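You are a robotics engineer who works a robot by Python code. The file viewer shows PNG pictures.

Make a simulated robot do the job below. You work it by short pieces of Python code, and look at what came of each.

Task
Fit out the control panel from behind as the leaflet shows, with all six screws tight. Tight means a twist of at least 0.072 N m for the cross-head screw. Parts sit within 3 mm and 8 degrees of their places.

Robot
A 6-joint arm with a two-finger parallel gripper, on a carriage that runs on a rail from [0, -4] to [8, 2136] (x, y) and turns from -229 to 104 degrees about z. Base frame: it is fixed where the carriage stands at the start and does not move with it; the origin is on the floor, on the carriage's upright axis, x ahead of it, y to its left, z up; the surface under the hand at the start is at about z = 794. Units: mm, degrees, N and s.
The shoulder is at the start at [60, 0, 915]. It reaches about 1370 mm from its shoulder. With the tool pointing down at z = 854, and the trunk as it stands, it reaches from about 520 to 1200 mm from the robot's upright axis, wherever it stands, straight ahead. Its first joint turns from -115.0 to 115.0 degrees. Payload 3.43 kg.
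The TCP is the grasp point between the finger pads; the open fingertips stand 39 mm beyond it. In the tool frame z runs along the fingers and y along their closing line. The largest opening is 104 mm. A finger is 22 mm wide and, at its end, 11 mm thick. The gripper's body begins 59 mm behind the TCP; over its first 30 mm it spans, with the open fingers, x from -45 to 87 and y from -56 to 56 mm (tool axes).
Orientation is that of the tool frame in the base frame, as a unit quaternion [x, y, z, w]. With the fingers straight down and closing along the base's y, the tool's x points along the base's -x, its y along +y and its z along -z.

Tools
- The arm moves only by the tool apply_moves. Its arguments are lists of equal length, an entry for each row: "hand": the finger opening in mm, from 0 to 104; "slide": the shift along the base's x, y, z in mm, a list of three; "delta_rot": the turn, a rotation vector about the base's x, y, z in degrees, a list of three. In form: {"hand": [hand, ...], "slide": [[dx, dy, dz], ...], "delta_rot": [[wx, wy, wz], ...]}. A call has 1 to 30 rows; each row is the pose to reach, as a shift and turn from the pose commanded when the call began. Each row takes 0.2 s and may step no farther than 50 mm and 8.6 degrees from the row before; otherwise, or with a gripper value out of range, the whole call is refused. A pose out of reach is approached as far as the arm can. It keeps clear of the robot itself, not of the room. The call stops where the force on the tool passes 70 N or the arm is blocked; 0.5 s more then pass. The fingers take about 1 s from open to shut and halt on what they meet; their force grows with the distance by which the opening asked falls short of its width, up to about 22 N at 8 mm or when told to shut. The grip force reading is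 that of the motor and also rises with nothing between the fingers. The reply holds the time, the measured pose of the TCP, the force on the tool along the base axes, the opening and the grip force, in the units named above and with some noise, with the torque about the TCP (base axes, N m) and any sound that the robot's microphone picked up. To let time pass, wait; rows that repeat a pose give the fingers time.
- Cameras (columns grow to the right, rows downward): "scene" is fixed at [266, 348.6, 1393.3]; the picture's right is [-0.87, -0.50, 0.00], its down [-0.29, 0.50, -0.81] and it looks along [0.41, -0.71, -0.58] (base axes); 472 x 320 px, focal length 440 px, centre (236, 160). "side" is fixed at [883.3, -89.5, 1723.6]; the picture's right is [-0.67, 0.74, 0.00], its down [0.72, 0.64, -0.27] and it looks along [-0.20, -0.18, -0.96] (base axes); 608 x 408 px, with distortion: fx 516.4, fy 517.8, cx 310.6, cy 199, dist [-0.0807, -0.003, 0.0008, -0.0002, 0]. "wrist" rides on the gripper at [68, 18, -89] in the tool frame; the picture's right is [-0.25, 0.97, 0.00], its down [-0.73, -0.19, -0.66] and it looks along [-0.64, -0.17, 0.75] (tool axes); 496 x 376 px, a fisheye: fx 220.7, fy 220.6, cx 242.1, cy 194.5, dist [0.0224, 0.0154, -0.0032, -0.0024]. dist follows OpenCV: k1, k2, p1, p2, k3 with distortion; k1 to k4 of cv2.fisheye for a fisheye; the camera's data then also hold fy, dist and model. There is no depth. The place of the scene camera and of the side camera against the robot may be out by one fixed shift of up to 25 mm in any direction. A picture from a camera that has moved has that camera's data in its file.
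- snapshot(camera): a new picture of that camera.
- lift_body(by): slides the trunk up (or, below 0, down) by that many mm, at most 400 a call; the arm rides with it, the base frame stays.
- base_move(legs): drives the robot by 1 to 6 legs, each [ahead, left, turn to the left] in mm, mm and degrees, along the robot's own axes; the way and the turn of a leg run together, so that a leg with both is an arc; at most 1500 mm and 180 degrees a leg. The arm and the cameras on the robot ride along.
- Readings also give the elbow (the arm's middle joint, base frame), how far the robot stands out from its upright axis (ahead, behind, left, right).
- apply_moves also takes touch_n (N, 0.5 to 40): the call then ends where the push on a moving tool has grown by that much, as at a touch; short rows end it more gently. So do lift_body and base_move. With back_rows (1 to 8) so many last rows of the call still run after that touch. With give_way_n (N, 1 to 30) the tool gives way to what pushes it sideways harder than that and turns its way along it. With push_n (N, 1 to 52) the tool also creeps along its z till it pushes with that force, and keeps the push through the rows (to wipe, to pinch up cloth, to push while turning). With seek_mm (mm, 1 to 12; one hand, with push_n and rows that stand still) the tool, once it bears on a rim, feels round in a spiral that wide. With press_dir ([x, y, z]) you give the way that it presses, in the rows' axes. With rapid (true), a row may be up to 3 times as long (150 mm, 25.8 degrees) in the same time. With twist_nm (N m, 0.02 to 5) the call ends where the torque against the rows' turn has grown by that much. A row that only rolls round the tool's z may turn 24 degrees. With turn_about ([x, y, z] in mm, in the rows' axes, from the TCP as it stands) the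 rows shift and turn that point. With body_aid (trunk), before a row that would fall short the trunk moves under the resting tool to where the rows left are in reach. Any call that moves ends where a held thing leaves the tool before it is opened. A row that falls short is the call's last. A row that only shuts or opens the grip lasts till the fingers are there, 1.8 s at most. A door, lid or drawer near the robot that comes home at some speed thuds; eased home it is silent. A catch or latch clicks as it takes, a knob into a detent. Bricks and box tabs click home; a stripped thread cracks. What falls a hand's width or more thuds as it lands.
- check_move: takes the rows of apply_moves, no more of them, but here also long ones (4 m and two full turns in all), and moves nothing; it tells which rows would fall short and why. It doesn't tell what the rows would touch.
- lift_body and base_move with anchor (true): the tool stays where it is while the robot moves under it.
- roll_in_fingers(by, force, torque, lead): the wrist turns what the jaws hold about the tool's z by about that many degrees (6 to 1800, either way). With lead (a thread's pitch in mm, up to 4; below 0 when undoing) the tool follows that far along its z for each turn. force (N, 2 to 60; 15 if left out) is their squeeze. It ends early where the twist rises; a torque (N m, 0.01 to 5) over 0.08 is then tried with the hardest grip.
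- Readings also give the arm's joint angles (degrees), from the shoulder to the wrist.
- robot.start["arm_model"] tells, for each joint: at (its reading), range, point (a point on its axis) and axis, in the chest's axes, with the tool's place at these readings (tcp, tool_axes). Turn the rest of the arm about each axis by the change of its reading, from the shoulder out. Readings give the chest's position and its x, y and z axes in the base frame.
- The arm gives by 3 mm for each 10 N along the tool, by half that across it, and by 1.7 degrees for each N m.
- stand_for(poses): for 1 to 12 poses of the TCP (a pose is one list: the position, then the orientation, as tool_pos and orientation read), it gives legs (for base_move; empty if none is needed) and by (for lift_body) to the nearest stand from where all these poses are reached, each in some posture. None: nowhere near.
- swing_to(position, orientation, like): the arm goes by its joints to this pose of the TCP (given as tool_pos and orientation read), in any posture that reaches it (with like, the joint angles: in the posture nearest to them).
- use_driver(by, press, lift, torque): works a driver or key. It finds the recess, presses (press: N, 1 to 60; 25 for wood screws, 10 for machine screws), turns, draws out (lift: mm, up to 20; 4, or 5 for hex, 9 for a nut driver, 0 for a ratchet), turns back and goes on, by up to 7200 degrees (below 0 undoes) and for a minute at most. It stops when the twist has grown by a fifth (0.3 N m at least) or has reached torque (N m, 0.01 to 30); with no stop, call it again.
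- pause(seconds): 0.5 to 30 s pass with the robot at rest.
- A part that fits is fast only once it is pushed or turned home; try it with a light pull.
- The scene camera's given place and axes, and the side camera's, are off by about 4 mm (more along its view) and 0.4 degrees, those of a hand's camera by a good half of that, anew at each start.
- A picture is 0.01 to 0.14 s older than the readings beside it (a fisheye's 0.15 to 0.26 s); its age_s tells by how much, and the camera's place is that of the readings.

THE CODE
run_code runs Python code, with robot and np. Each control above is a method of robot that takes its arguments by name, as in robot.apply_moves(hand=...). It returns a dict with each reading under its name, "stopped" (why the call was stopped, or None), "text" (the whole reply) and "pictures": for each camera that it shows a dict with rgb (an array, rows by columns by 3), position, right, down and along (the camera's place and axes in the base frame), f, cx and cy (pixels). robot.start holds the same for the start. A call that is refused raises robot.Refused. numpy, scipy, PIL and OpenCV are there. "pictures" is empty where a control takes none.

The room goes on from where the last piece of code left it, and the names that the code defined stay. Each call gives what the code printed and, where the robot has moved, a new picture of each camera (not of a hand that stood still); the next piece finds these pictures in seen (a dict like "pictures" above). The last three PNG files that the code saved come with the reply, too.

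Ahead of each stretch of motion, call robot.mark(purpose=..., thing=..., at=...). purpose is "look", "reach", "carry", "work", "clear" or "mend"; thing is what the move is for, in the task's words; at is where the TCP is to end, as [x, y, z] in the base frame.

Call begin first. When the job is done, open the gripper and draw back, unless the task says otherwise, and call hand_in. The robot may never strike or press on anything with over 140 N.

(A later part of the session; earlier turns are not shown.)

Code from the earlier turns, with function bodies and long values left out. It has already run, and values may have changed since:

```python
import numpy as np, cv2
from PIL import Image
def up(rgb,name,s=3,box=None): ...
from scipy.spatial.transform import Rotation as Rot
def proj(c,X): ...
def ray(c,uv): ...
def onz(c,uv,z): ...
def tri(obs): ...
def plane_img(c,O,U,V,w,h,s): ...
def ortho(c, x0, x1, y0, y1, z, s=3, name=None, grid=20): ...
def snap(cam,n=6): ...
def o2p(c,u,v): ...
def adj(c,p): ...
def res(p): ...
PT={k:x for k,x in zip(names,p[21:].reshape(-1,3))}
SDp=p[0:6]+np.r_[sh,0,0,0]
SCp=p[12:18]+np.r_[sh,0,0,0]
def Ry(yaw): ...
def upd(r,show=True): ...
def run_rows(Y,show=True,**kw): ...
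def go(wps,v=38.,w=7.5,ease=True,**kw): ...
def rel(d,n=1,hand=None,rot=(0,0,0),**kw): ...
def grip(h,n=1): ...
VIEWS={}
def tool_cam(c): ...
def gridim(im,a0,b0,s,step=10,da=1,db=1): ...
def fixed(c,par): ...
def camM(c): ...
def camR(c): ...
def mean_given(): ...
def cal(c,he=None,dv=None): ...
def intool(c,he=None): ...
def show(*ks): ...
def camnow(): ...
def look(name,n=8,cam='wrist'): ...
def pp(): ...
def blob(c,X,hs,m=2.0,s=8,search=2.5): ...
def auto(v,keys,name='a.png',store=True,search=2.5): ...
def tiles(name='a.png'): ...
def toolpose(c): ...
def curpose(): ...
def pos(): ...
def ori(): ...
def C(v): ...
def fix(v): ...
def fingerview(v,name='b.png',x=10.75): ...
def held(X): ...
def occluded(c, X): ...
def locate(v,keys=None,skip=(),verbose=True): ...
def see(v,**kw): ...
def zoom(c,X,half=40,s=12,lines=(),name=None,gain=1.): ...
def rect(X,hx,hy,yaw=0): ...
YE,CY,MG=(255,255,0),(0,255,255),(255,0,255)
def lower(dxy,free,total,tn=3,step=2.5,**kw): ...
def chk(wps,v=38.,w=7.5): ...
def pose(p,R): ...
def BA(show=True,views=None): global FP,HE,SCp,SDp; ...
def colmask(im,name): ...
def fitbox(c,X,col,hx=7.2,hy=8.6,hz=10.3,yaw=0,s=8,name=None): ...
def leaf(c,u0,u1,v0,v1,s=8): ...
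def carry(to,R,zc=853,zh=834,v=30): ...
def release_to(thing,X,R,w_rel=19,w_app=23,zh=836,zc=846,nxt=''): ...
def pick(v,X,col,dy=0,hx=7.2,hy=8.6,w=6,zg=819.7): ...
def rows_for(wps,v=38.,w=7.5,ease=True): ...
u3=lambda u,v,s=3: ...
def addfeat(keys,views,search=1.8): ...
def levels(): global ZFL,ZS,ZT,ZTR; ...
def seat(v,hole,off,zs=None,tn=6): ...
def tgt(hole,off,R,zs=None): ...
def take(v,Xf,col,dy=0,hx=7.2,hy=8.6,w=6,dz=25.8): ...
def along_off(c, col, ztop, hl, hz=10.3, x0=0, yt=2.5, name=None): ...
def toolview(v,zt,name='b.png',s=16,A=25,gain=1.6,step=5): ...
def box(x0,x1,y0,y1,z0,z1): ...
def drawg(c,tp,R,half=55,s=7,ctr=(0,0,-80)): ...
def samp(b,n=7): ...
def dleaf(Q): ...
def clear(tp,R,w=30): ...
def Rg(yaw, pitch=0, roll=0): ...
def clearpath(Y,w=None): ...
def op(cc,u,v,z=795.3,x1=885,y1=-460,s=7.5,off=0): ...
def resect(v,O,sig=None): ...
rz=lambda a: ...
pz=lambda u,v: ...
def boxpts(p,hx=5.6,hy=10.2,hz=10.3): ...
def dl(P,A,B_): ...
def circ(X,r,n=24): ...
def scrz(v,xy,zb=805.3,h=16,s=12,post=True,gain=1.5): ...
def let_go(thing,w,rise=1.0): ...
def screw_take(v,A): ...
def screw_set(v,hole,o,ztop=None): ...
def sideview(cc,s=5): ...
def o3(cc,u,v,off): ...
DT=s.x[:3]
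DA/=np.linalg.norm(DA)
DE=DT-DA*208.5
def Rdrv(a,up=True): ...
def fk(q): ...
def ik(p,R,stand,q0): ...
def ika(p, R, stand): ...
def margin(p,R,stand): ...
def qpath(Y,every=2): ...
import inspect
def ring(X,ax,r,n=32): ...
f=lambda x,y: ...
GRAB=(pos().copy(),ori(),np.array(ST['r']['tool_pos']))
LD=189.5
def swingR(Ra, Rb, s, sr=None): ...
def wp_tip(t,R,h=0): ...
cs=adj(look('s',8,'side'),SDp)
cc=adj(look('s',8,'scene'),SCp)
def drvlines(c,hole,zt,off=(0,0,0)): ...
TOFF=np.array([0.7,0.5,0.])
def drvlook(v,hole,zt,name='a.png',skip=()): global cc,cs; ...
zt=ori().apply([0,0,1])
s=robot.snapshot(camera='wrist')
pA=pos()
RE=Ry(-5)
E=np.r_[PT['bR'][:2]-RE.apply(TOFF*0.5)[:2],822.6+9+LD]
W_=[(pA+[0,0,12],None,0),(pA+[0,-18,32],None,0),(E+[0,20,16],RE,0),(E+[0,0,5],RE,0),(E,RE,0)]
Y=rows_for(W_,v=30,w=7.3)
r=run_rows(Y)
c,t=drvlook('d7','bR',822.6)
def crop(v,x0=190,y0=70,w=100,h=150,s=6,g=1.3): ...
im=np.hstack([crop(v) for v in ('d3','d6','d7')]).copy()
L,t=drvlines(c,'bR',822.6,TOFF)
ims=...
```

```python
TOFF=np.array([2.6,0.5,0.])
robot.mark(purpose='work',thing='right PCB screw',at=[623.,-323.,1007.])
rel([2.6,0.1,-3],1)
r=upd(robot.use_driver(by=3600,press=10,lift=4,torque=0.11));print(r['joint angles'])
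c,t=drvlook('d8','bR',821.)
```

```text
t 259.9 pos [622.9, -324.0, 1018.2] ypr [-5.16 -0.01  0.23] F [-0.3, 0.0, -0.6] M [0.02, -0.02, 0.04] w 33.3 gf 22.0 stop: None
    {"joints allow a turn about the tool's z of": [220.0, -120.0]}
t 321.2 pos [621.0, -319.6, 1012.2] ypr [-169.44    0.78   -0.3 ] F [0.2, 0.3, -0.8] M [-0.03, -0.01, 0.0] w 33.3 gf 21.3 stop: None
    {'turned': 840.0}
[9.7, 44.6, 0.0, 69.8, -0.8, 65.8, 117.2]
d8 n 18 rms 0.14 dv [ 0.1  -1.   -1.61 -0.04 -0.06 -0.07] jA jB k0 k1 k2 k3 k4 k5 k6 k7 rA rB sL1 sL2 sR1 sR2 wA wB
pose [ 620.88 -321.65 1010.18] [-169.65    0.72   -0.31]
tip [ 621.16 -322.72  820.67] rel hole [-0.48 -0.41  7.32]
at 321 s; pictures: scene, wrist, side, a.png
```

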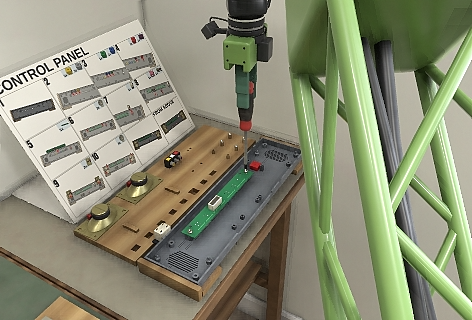

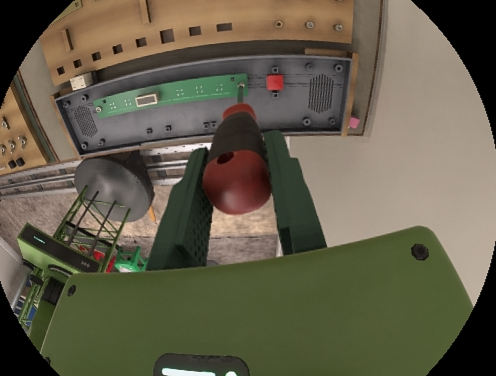

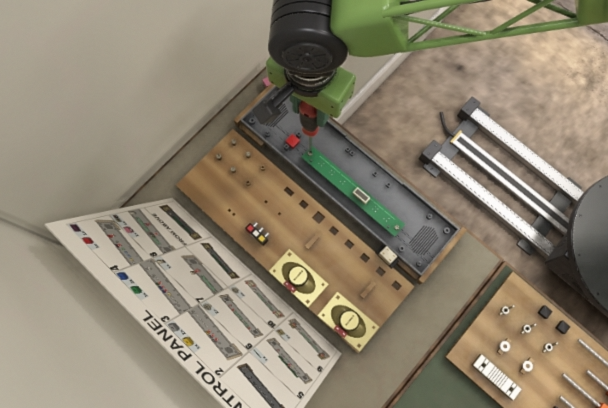

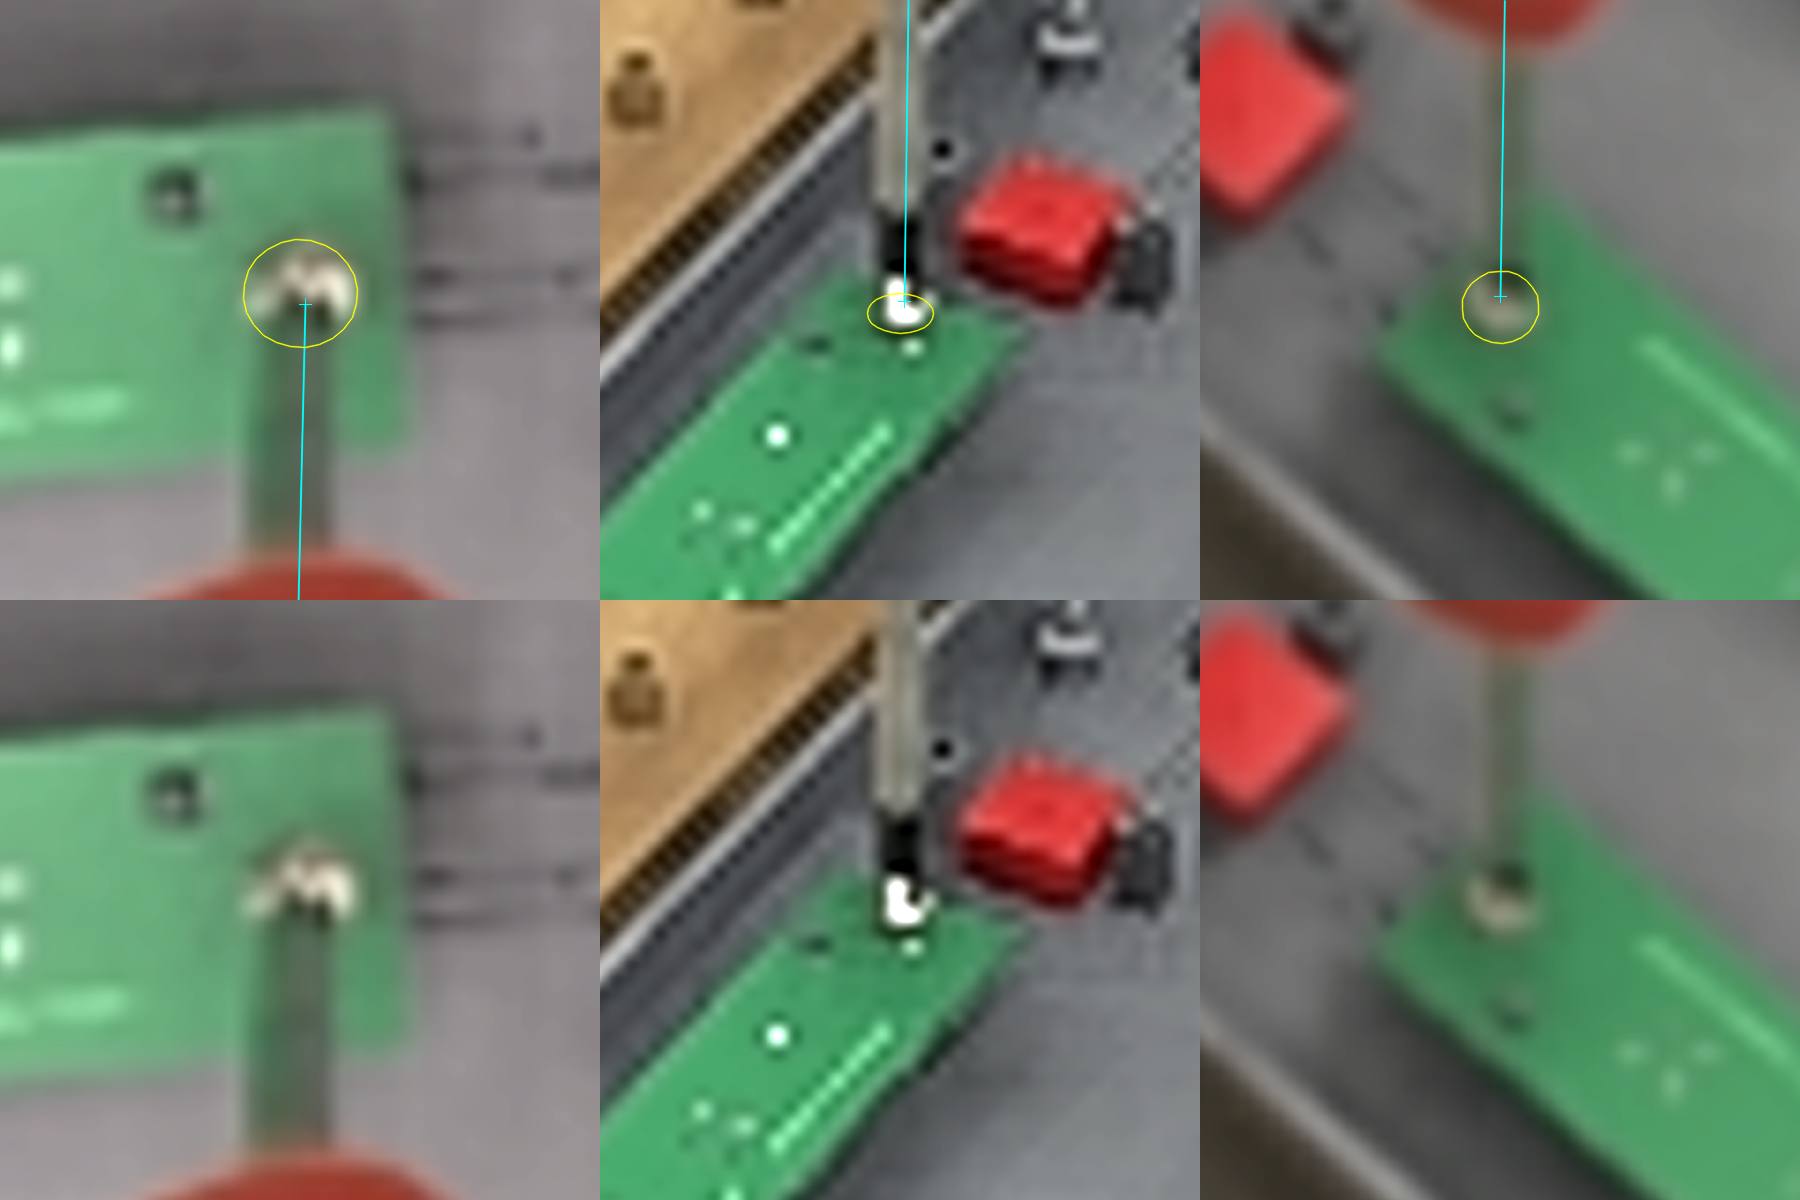

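```python
r=upd(robot.use_driver(by=3600,press=10,lift=4,torque=0.11));print(r['joint angles'])
c,t=drvlook('d9','bR',818.9)
```

```text
t 355.8 pos [621.0, -320.7, 1003.6] ypr [-51.96  -0.42  -1.23] F [-0.3, -0.1, -0.3] M [0.03, 0.0, 0.02] w 33.3 gf 22.4 stop: the twist has grown
    {'turned': 623.0}
[9.7, 44.2, 0.0, 71.4, -0.4, 63.0, -0.7]
d9 n 12 rms 0.11 dv [ 0.27  0.11  0.31  0.02 -0.08 -0.19] jA jB k4 k5 k6 k7 sR2 t1 t2 t3 t4 wA
pose [ 621.65 -320.88 1004.46] [-52.2   -0.58  -1.23]
tip [ 622.39 -322.58  814.95] rel hole [ 0.74 -0.27  1.6 ]
at 356 s; pictures: scene, wrist, side, a.png
```

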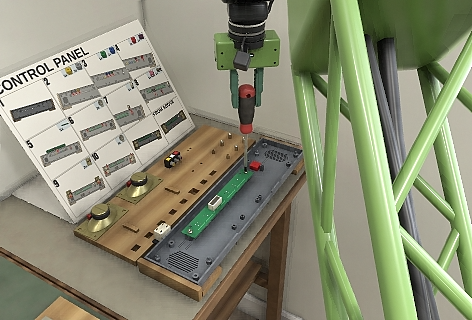

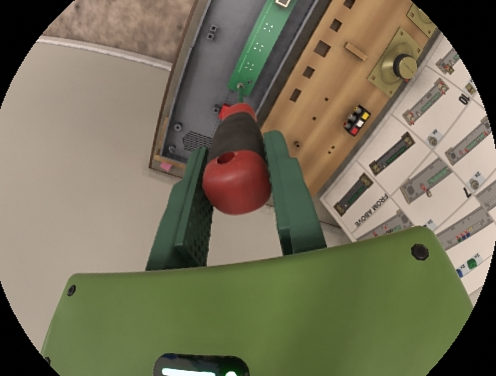

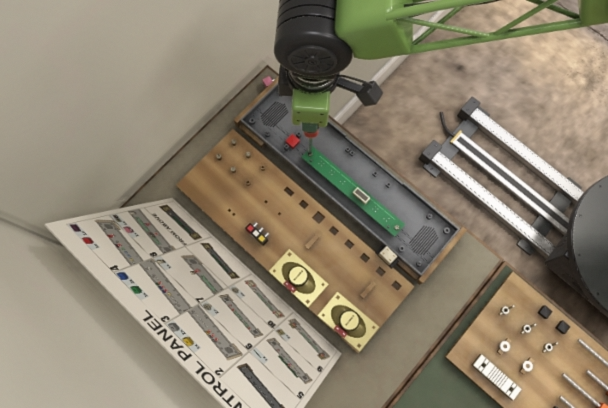

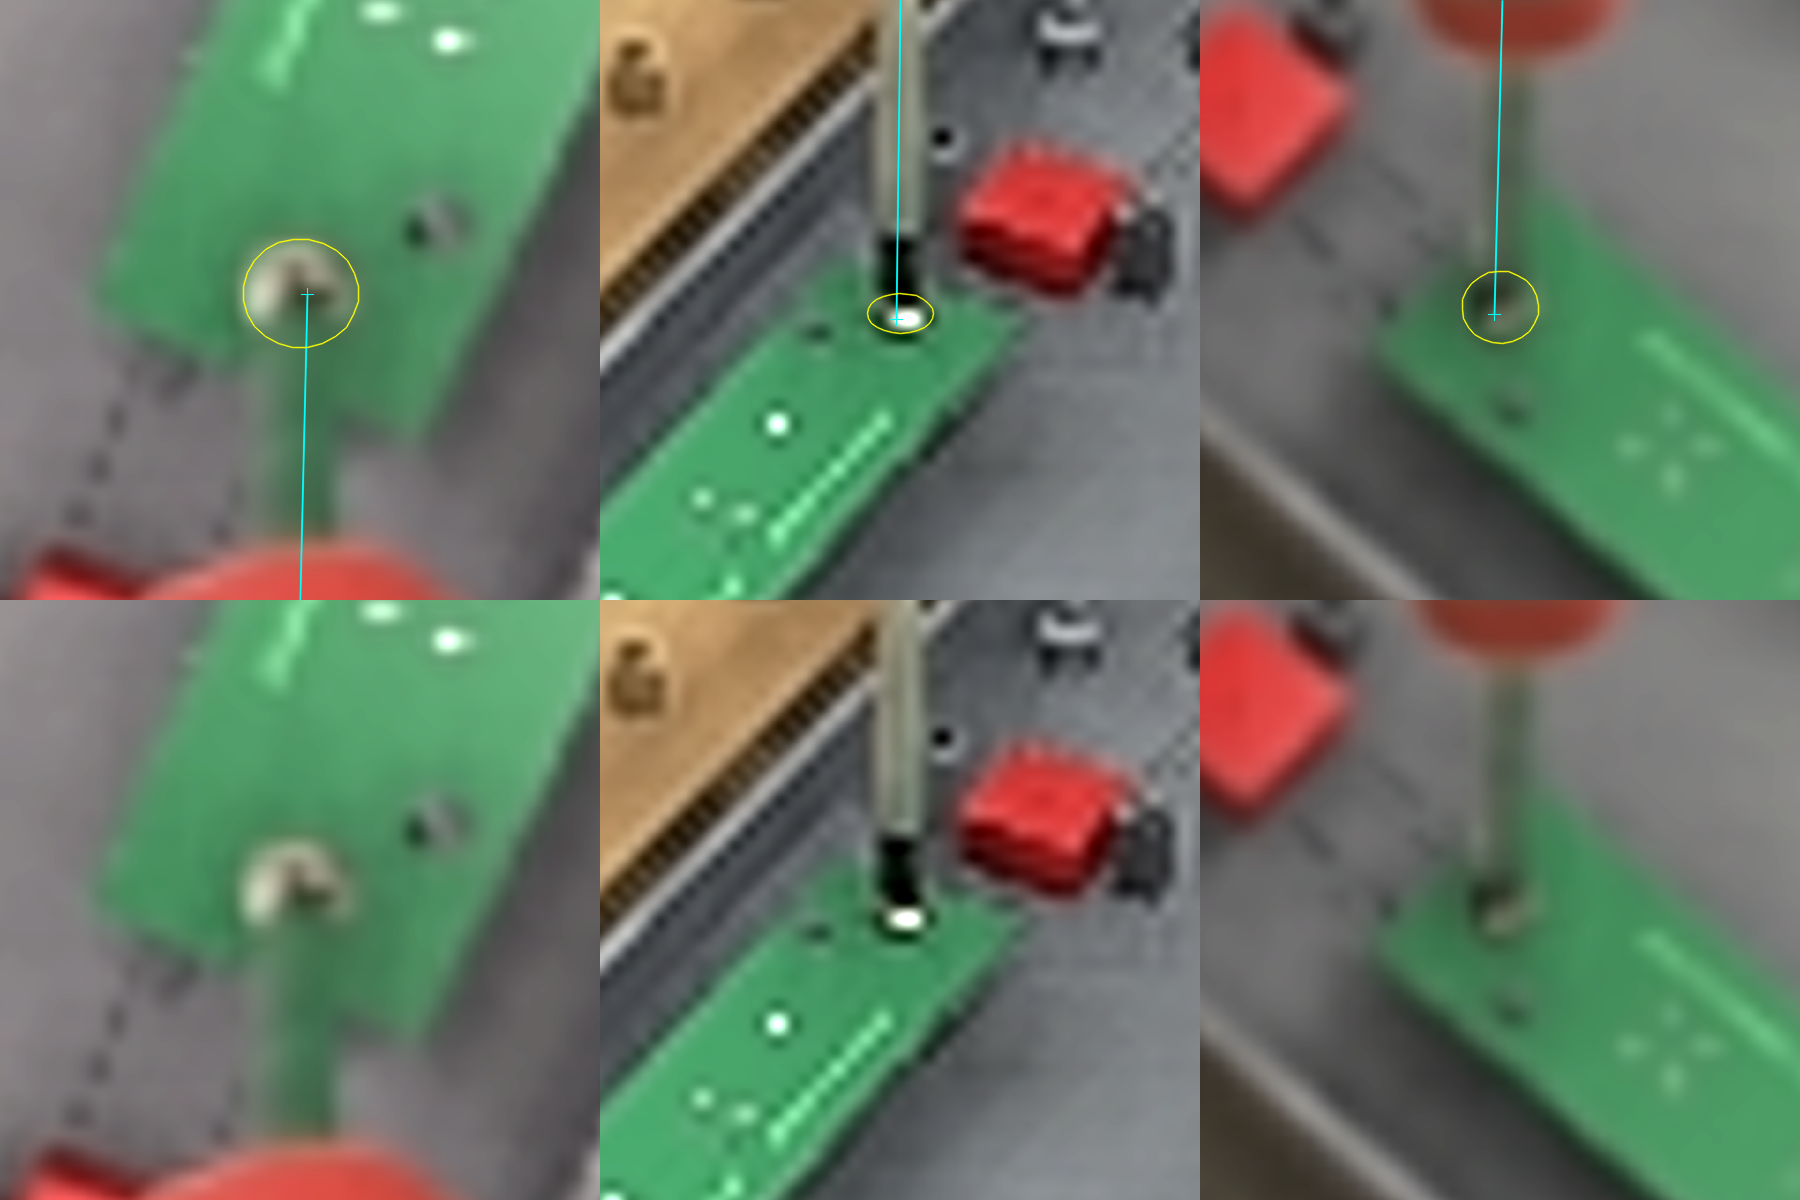

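```python
pA=pos();RA=ori();tA=pA+RA.apply([0,0,LD])
RP=GRAB[1]*Rot.from_euler('y',-0.3,degrees=True)
PD=GRAB[0]-DA*5+[0,0,0.8]
print(PD,PD+RP.apply([2.6,0,LD]),DT)
tE=PD+RP.apply([0,0,LD])
def plan_back():
    W=[(pA+[0,0,12],RA,0),wp_tip(np.r_[tA[:2]+[0,10],850],swingR(RA,RP,.03))]
    for s,ux,uy,z in ((.25,.35,.36,860),(.5,.68,.68,860),(.75,.92,.9,853),(.96,1,1,826)):
        W.append(wp_tip(np.r_[tA[:2]+(tE-tA)[:2]*[ux,uy],z],swingR(RA,RP,s)))
    W+=[(PD+[0,0,16],RP,0),(PD+[0,0,7],RP,0)]
    return W
W_=plan_back();Y=rows_for(W_,v=34,w=7.5)
print(len(Y));q=qpath(Y);print(np.round(q[::3]))
tips=np.array([pA+y[:3]+(Rot.from_rotvec(y[3:6],degrees=True)*RA).apply([0,0,LD]) for y in Y]);print(np.round(np.c_[tips,pA+Y[:,:3]]))
o=clearpath(Y);print(np.round(o[:,2]))
```

```text
[576.61494752  37.80251135 797.22521797] [765.2641441   21.67167037 788.96164752] [770.48431997  20.08308364 786.62323119]
28
min margin [ 16.2  44.5   4.1  28.8  16.  144.5] max step [ 0.5  4.5  5.4 14.5  7.1  8.2] end [  7.  55. 142. 134.  99. -12.]
[[ 10.  44.  70.  -0.  64.  -0.]
 [ 10.  36.  85.  11.  51.  10.]
 [  9.  30. 100.  29.  36.  15.]
 [  9.  27. 113.  64.  28.   0.]
 [  8.  27. 124. 103.  32. -21.]
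 [  8.  30. 133. 126.  49. -28.]
 [  7.  36. 139. 133.  67. -22.]
 [  7.  46. 143. 135.  87. -15.]
 [  7.  55. 142. 134.  99. -12.]
 [  7.  55. 142. 134.  99. -12.]]
[[ 623. -324.  831.  621. -320. 1021.]
 [ 626. -310.  850.  612. -305. 1039.]
 [ 635. -289.  851.  609. -283. 1039.]
 [ 646. -263.  853.  606. -257. 1038.]
 [ 657. -236.  855.  605. -229. 1037.]
 [ 668. -211.  858.  603. -203. 1036.]
 [ 677. -190.  861.  601. -180. 1034.]
 [ 687. -169.  863.  599. -157. 1030.]
 [ 696. -147.  863.  596. -135. 1023.]
 [ 704. -126.  862.  594. -114. 1015.]
 [ 712. -107.  861.  591.  -94. 1006.]
 [ 720.  -90.  860.  590.  -76.  997.]
 [ 727.  -74.  860.  588.  -59.  988.]
 [ 734.  -59.  859.  587.  -43.  978.]
 [ 741.  -45.  859.  585.  -28.  966.]
 [ 747.  -32.  858.  584.  -15.  954.]
 [ 752.  -20.  856.  583.   -3.  941.]
 [ 755.   -9.  851.  582.    7.  927.]
 [ 758.    2.  848.  581.   16.  914.]
 [ 761.   12.  844.  580.   25.  899.]
 [ 763.   19.  840.  579.   33.  882.]
 [ 765.   22.  833.  578.   37.  862.]
 [ 765.   21.  820.  577.   38.  837.]
 [ 765.   22.  805.  577.   38.  816.]
 [ 765.   22.  797.  577.   38.  807.]
 [ 765.   22.  794.  577.   38.  805.]
 [ 765.   22.  793.  577.   38.  804.]
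 [ 765.   22.  793.  577.   38.  804.]]
min wall 152.2 leaf 267.5 bodyz 763
[1079. 1094. 1089. 1083. 1077. 1070. 1064. 1055. 1043. 1028. 1012.  998.
  983.  968.  952.  936.  921.  906.  891.  871.  850.  826.  798.  776.
  766.  764.  763.  763.]
at 356 s; pictures: none, as the robot has not moved
```

```python
robot.mark(purpose='carry',thing='screwdriver back to its place',at=[float(x) for x in PD])
r=run_rows(Y)
r=lower([0,0],3,9,tn=3,step=1.5)
c=look('d10');c=C('d10')
L=[(ring(DE+DA*14,DA,16.4),YE),(ring(DE+DA*52,DA,16.4),YE),([DT],CY),([DE],CY),([DE,DT],MG)]
zoom(c,DE+DA*30,95,5,L,gain=1.3,name='a.png');
```

```text
t 361.7 pos [576.6, 37.0, 803.4] ypr [125.83 -84.19 -54.01] F [0.0, -0.3, 0.4] M [0.04, 0.06, -0.01] w 32.9 gf 22.2 stop: None
    {"joints allow a turn about the tool's z of": [180.0, -160.0]}
t 363.0 pos [576.8, 36.0, 794.8] ypr [125.69 -84.31 -54.23] F [0.6, 0.7, 0.3] M [0.01, 0.03, 0.01] w 32.9 gf 21.9 stop: None
    {"joints allow a turn about the tool's z of": [180.0, -150.0]}
at 363 s; pictures: scene, wrist, side, a.png
```

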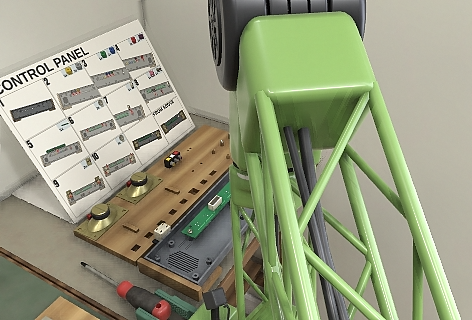

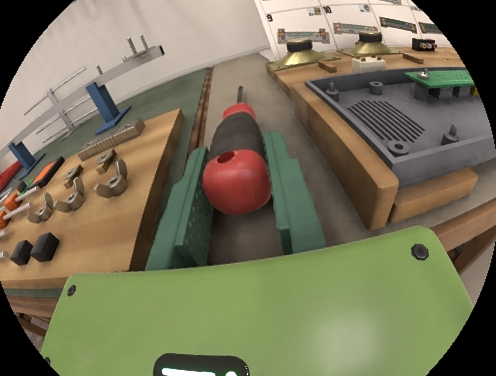

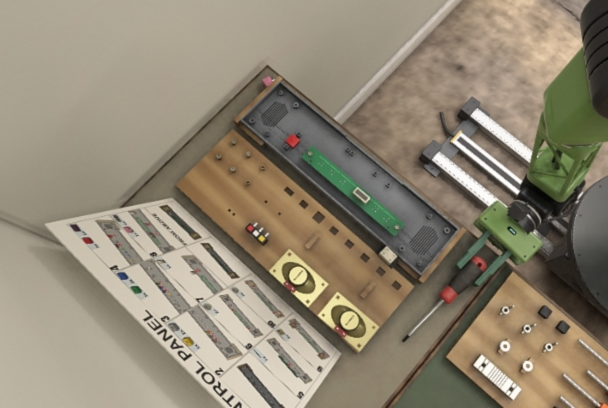

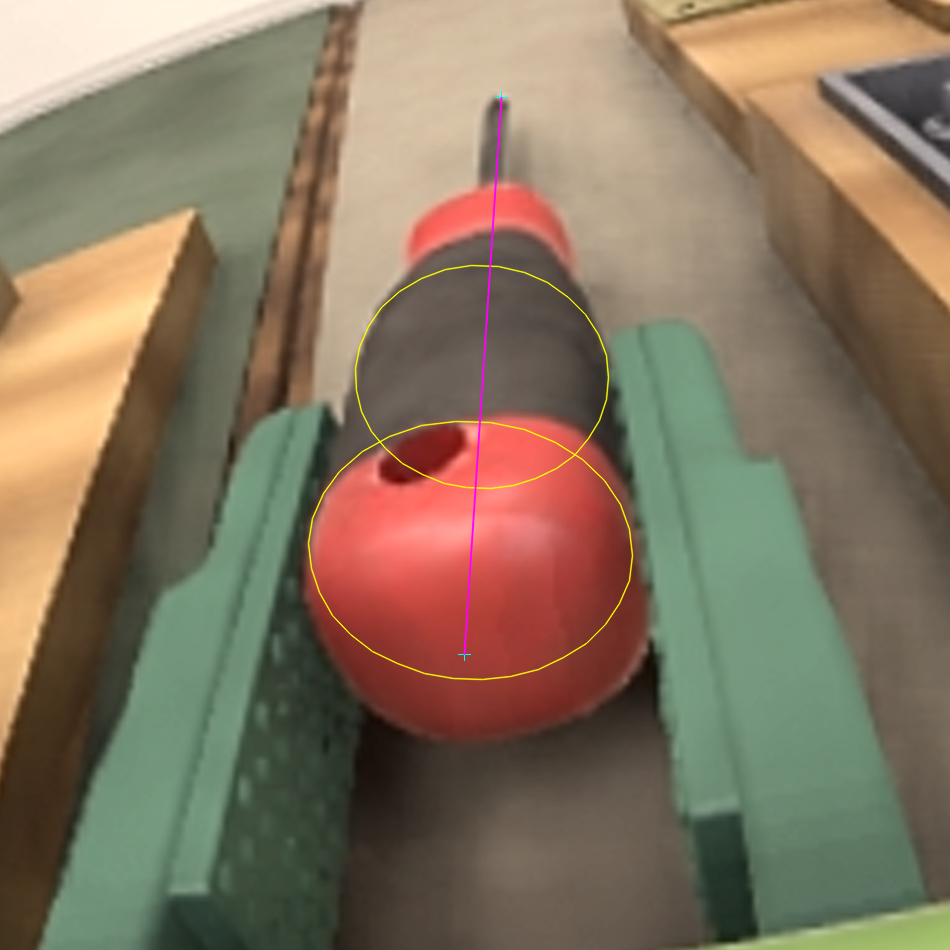

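```python
robot.mark(purpose='clear',thing='screwdriver',at=[565.,37.,830.])
grip(48)
cs=adj(look('s',8,'side'),SDp);cc=adj(look('s',8,'scene'),SCp)
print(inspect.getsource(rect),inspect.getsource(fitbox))
Xs=np.array([670.3,-94,810])
def vis(v,X):
    c=C(v);uv=proj(c,X);return 10<uv[0]<486 and 10<uv[1]<366 and np.hypot(*(uv-[c['cx'],c['cy']]))<245 and not occluded(c,X)
cand=[(round(np.linalg.norm(C(v)['position']-Xs)),v,np.round(C(v)['position']-Xs).tolist()) for v in VIEWS if vis(v,Xs)]
print(sorted(cand))
```

```text
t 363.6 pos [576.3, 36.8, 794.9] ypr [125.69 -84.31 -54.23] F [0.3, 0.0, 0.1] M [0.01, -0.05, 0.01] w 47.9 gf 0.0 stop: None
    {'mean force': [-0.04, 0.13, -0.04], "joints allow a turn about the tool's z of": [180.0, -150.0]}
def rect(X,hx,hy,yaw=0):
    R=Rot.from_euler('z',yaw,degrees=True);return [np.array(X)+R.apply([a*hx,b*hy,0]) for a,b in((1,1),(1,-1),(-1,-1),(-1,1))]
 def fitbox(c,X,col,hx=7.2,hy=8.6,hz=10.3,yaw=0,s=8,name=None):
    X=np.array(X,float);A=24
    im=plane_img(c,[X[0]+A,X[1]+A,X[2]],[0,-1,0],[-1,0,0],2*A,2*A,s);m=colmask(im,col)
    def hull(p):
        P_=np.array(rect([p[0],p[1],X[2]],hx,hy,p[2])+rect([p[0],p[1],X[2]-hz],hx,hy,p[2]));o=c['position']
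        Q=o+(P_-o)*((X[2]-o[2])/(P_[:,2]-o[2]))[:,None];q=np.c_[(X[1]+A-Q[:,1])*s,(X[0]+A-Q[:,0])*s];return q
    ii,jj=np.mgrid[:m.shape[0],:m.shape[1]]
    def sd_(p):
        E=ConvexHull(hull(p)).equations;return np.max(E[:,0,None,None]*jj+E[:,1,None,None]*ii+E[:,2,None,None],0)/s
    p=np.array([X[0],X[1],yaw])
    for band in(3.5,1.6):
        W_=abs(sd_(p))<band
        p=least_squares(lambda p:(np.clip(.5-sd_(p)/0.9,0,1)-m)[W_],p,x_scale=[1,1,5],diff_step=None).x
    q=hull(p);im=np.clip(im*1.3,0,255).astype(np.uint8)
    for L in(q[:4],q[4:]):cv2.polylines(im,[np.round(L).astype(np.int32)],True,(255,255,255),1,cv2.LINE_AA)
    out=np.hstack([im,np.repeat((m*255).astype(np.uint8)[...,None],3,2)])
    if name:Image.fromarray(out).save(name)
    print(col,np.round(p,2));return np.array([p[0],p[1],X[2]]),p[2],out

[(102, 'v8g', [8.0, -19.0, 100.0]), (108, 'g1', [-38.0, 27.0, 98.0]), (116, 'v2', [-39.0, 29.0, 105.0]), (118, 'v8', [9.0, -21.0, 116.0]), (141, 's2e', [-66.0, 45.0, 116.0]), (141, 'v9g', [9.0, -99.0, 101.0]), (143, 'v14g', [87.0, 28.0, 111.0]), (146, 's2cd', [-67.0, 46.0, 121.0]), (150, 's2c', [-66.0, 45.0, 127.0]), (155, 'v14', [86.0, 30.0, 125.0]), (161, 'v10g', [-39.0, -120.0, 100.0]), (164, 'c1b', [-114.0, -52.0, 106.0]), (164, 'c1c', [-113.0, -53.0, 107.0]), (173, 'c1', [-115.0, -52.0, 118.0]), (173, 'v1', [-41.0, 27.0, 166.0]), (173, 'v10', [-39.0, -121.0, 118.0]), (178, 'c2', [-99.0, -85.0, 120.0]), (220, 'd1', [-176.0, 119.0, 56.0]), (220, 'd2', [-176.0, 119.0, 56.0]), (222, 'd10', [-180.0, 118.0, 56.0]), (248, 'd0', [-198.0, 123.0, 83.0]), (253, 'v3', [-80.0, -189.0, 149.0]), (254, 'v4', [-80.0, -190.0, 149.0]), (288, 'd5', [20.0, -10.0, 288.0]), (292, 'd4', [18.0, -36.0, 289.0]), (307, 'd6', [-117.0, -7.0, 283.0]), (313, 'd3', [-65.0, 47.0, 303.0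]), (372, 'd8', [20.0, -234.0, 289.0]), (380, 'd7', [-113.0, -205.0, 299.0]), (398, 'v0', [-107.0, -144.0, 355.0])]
at 364 s; pictures: scene, wrist, side
```

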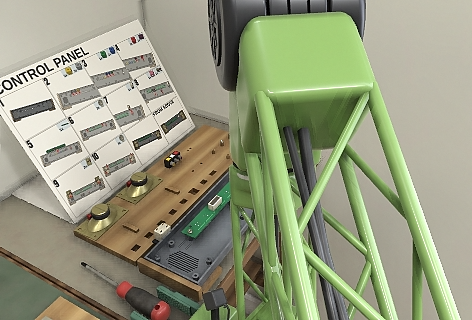

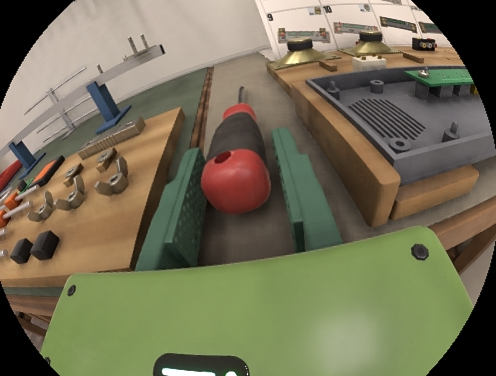

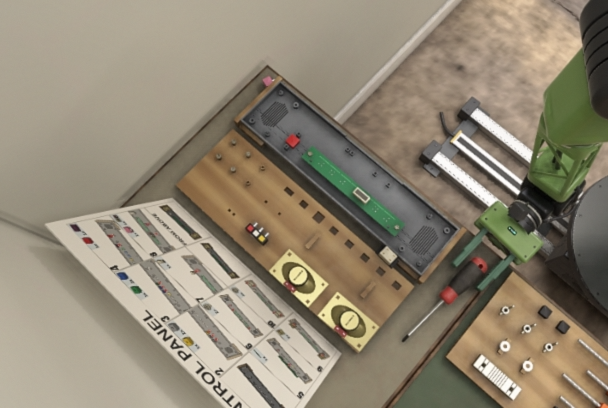

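```python
def boxl(X,hx,hy,z0,z1,yaw,col):
    a=rect([X[0],X[1],z1],hx,hy,yaw);b=rect([X[0],X[1],z0],hx,hy,yaw)
    return [(a,col),(b,col)]+[([p,q],col) for p,q in zip(a,b)]
SW=np.array([670.3,-94.,819.5]);SWy=-3
L=boxl(SW,9,13.25,803,819.5,SWy,YE)+[(rect([*SW[:2],803],9,21,SWy),CY)]
vs=['v8g','g1','v14g','v9g','s2e','c1b']
ims=[zoom(C(v),Xs,min(60,5500/np.linalg.norm(C(v)['position']-Xs)),300/min(60,5500/np.linalg.norm(C(v)['position']-Xs)),L,gain=1.15)[:598,:598] for v in vs]
Image.fromarray(np.vstack([np.hstack(ims[:3]),np.hstack(ims[3:])])).save('a.png')
```

```text
at 364 s; pictures: a.png
```

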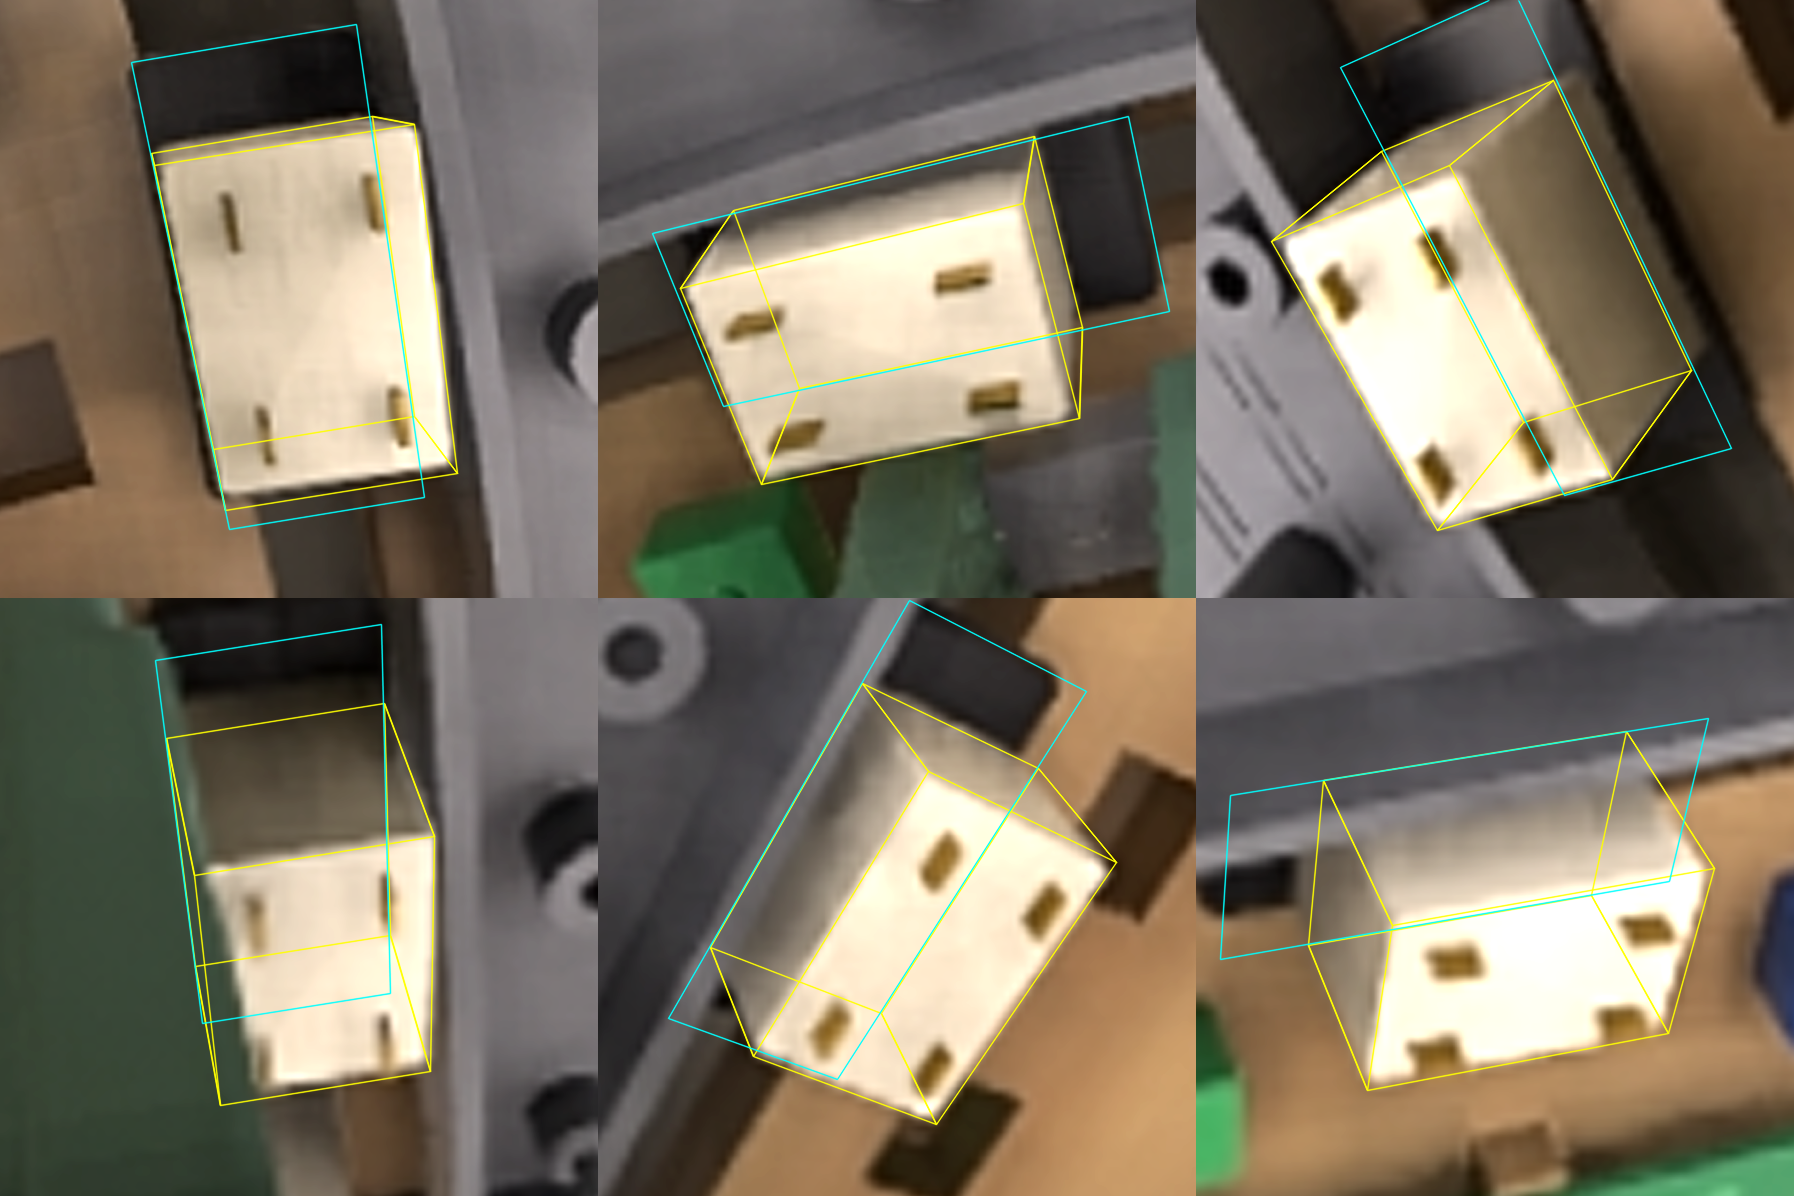

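```python
SW=np.array([670.5,-94.4,819.5])
pA=pos();RA=ori();RE=Ry(177);E=np.array([672.3,-94.5,858.])
W_=[(pA+[-2,0,16],RA,48),(pA+[0,0,48],swingR(RA,RE,.08),48),(pA+[32,-45,92],swingR(RA,RE,.5),44),(E+[-10,14,24],swingR(RA,RE,.93),38),(E+[0,0,7],RE,38),(E,RE,38)]
Y=rows_for(W_,v=34,w=7.5)
print(len(Y));q=qpath(Y);print(np.round(q[::2]));o=clearpath(Y);print(np.round(np.c_[pA+Y[:,:3],o[:,2]]))
chk(W_,v=34,w=7.5);
```

```text
17
min margin [18.8 51.1  4.2 27.9 16.7 29.3] max step [ 1.1  6.8  5.9 33.2 12.  33.4] end [ -3.  42.  98.  -0.  40. 143.]
[[  7.  54. 142. 134.  98. -12.]
 [  6.  43. 142. 136.  75.  -4.]
 [  5.  36. 136. 132.  51.   7.]
 [  3.  33. 128. 118.  30.  24.]
 [  1.  34. 119.  72.  18.  72.]
 [ -1.  37. 108.  17.  26. 126.]
 [ -3.  41.  98.   0.  40. 142.]
 [ -3.  42.  98.  -0.  40. 143.]
 [ -3.  42.  98.  -0.  40. 143.]]
min wall 373.5 leaf 152.3 bodyz 772
[[574.  37. 812. 772.]
 [576.  37. 845. 814.]
 [580.  33. 860. 838.]
 [586.  25. 872. 861.]
 [593.  14. 881. 881.]
 [601.   2. 886. 897.]
 [609. -10. 888. 909.]
 [618. -22. 888. 919.]
 [629. -36. 887. 928.]
 [640. -51. 886. 933.]
 [652. -66. 884. 936.]
 [664. -83. 881. 938.]
 [672. -94. 868. 927.]
 [672. -94. 861. 920.]
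 [672. -94. 858. 917.]
 [672. -94. 858. 917.]
 [672. -94. 858. 917.]]
every row is in reach
at 364 s; pictures: scene, wrist, side
```

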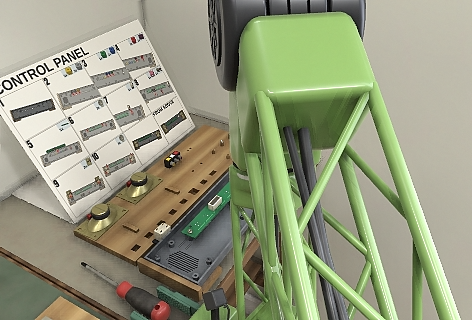

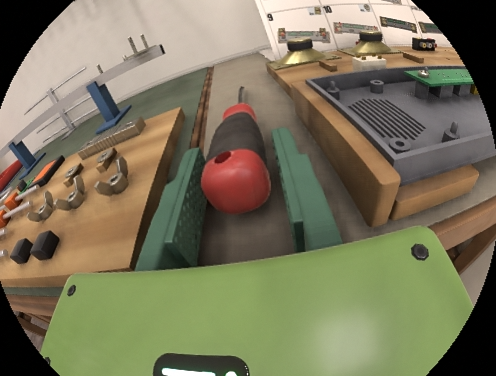

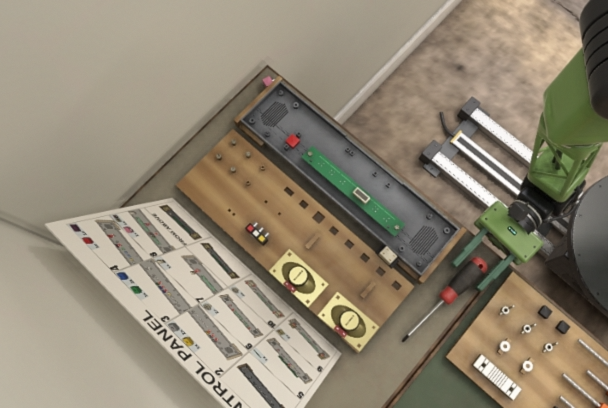

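```python
Rz=lambda a:Rot.from_euler('z',a,degrees=True)
def bowR(Ra,Rb,s,bow=14):
    R=swingR(Ra,Rb,s);z=R.apply([0,0,1]);ax=np.cross(z,[0,1,0]);ax/=np.linalg.norm(ax)
    return Rot.from_rotvec(ax*np.radians(bow)*np.sin(np.pi*s)**1.5)*R
W_=[(pA+[-2,0,16],RA,48),(pA+[0,0,48],bowR(RA,RE,.08),48),(pA+[18,-18,80],bowR(RA,RE,.33),46),(pA+[52,-66,92],bowR(RA,RE,.66),42),(E+[-10,14,24],bowR(RA,RE,.93),38),(E+[0,0,7],RE,38),(E,RE,38)]
Y=rows_for(W_,v=34,w=7.5)
print(len(Y));q=qpath(Y);o=clearpath(Y)
if np.abs(np.diff(q,axis=0)).max()<27:
    robot.mark(purpose='reach',thing='white switch',at=[672.3,-94.5,832.5])
    r=run_rows(Y);c=see('w1')
    L=boxl(SW,8.8,12.65,798,819.5,SWy,YE)+[(rect([*SW[:2],798],8,20.5,SWy),CY),([c['TP']+c['TR'].apply([0,0,c['TP'][2]-819.5])],MG)]
    zoom(c,SW-[0,0,8],55,8,L,gain=1.1,name='a.png')
```

```text
18
min margin [18.4 52.7  4.6 30.5 16.7 29.3] max step [ 1.6  6.6  4.6 17.6 11.8 18.7] end [ -3.  42.  98.  -0.  40. 143.]
min wall 373.5 leaf 152.3 bodyz 771
t 367.5 pos [672.6, -94.4, 858.1] ypr [177.25  -0.22  -0.23] F [-0.4, -0.5, -0.2] M [0.0, 0.0, 0.0] w 37.8 gf 0.0 stop: None
    {"joints allow a turn about the tool's z of": [30.0, -310.0]}
w1 n 8 rms 0.23 dv [-0.12 -0.39 -0.08 -0.08  0.02 -0.05] k0 k1 k2 k3 k4 k5 k6 sL1
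pose [672.36 -94.61 858.03] [177.24  -0.18  -0.35]
at 368 s; pictures: scene, wrist, side, a.png
```

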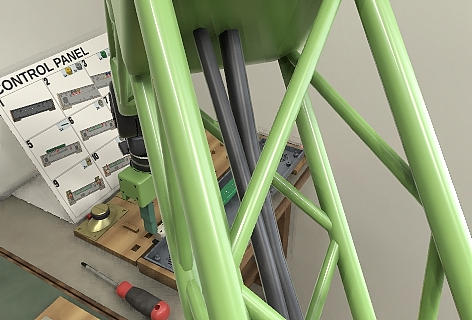

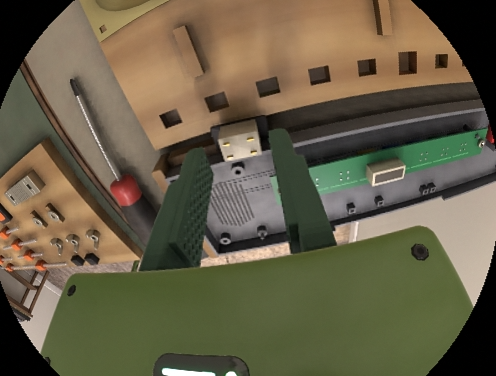

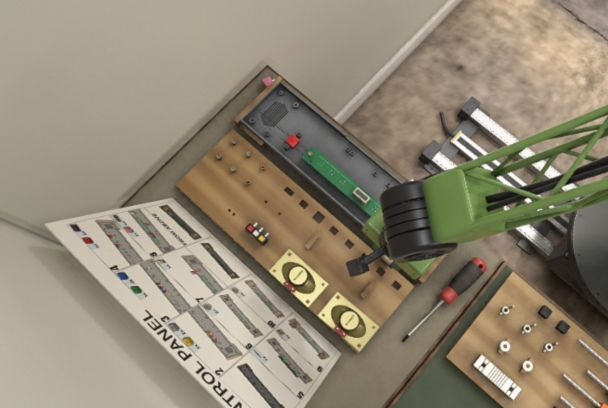

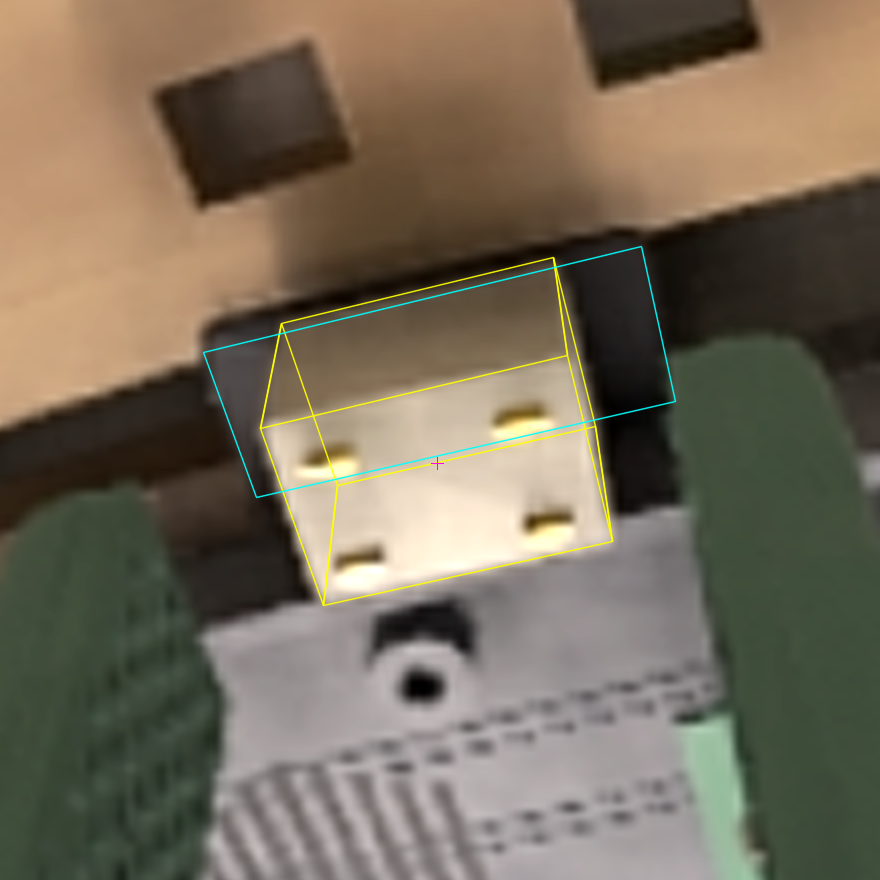

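```python
go([([672.3,-94.5,832.3],None,None)],v=7,touch_n=4,ease=False);grip(15)
c=see('w1g')
L=boxl(SW,8.8,12.65,798,819.5,SWy,YE)+[(rect([*SW[:2],798],8,20.5,SWy),CY),([c['TP']+c['TR'].apply([0,0,c['TP'][2]-819.5])],MG)]
zoom(c,SW-[0,0,8],55,8,L,gain=1.5,name='a.png');print(c['TR'].inv().apply(SW-c['TP']))
```

```text
t 368.9 pos [673.8, -92.7, 832.1] ypr [177.25  -0.22  -0.23] F [0.3, 0.2, 1.0] M [-0.03, -0.03, 0.02] w 37.8 gf 0.0 stop: None
    {"joints allow a turn about the tool's z of": [30.0, -310.0]}
t 369.7 pos [673.7, -92.7, 832.2] ypr [177.25  -0.22  -0.23] F [0.0, -0.6, 0.7] M [0.02, 0.01, 0.01] w 25.9 gf 21.8 stop: None
    {'mean force': [-0.23, -0.17, -0.33], "joints allow a turn about the tool's z of": [30.0, -310.0]}
w1g n 6 rms 0.14 dv [-0.32 -0.32 -0.51 -0.02  0.03 -0.03] k0 k2 k3 k4 k5 sL1
pose [672.73 -93.7  831.62] [177.27  -0.16  -0.28]
[-2.23296867  0.75179013 12.11776092]
at 370 s; pictures: scene, wrist, side, a.png
```

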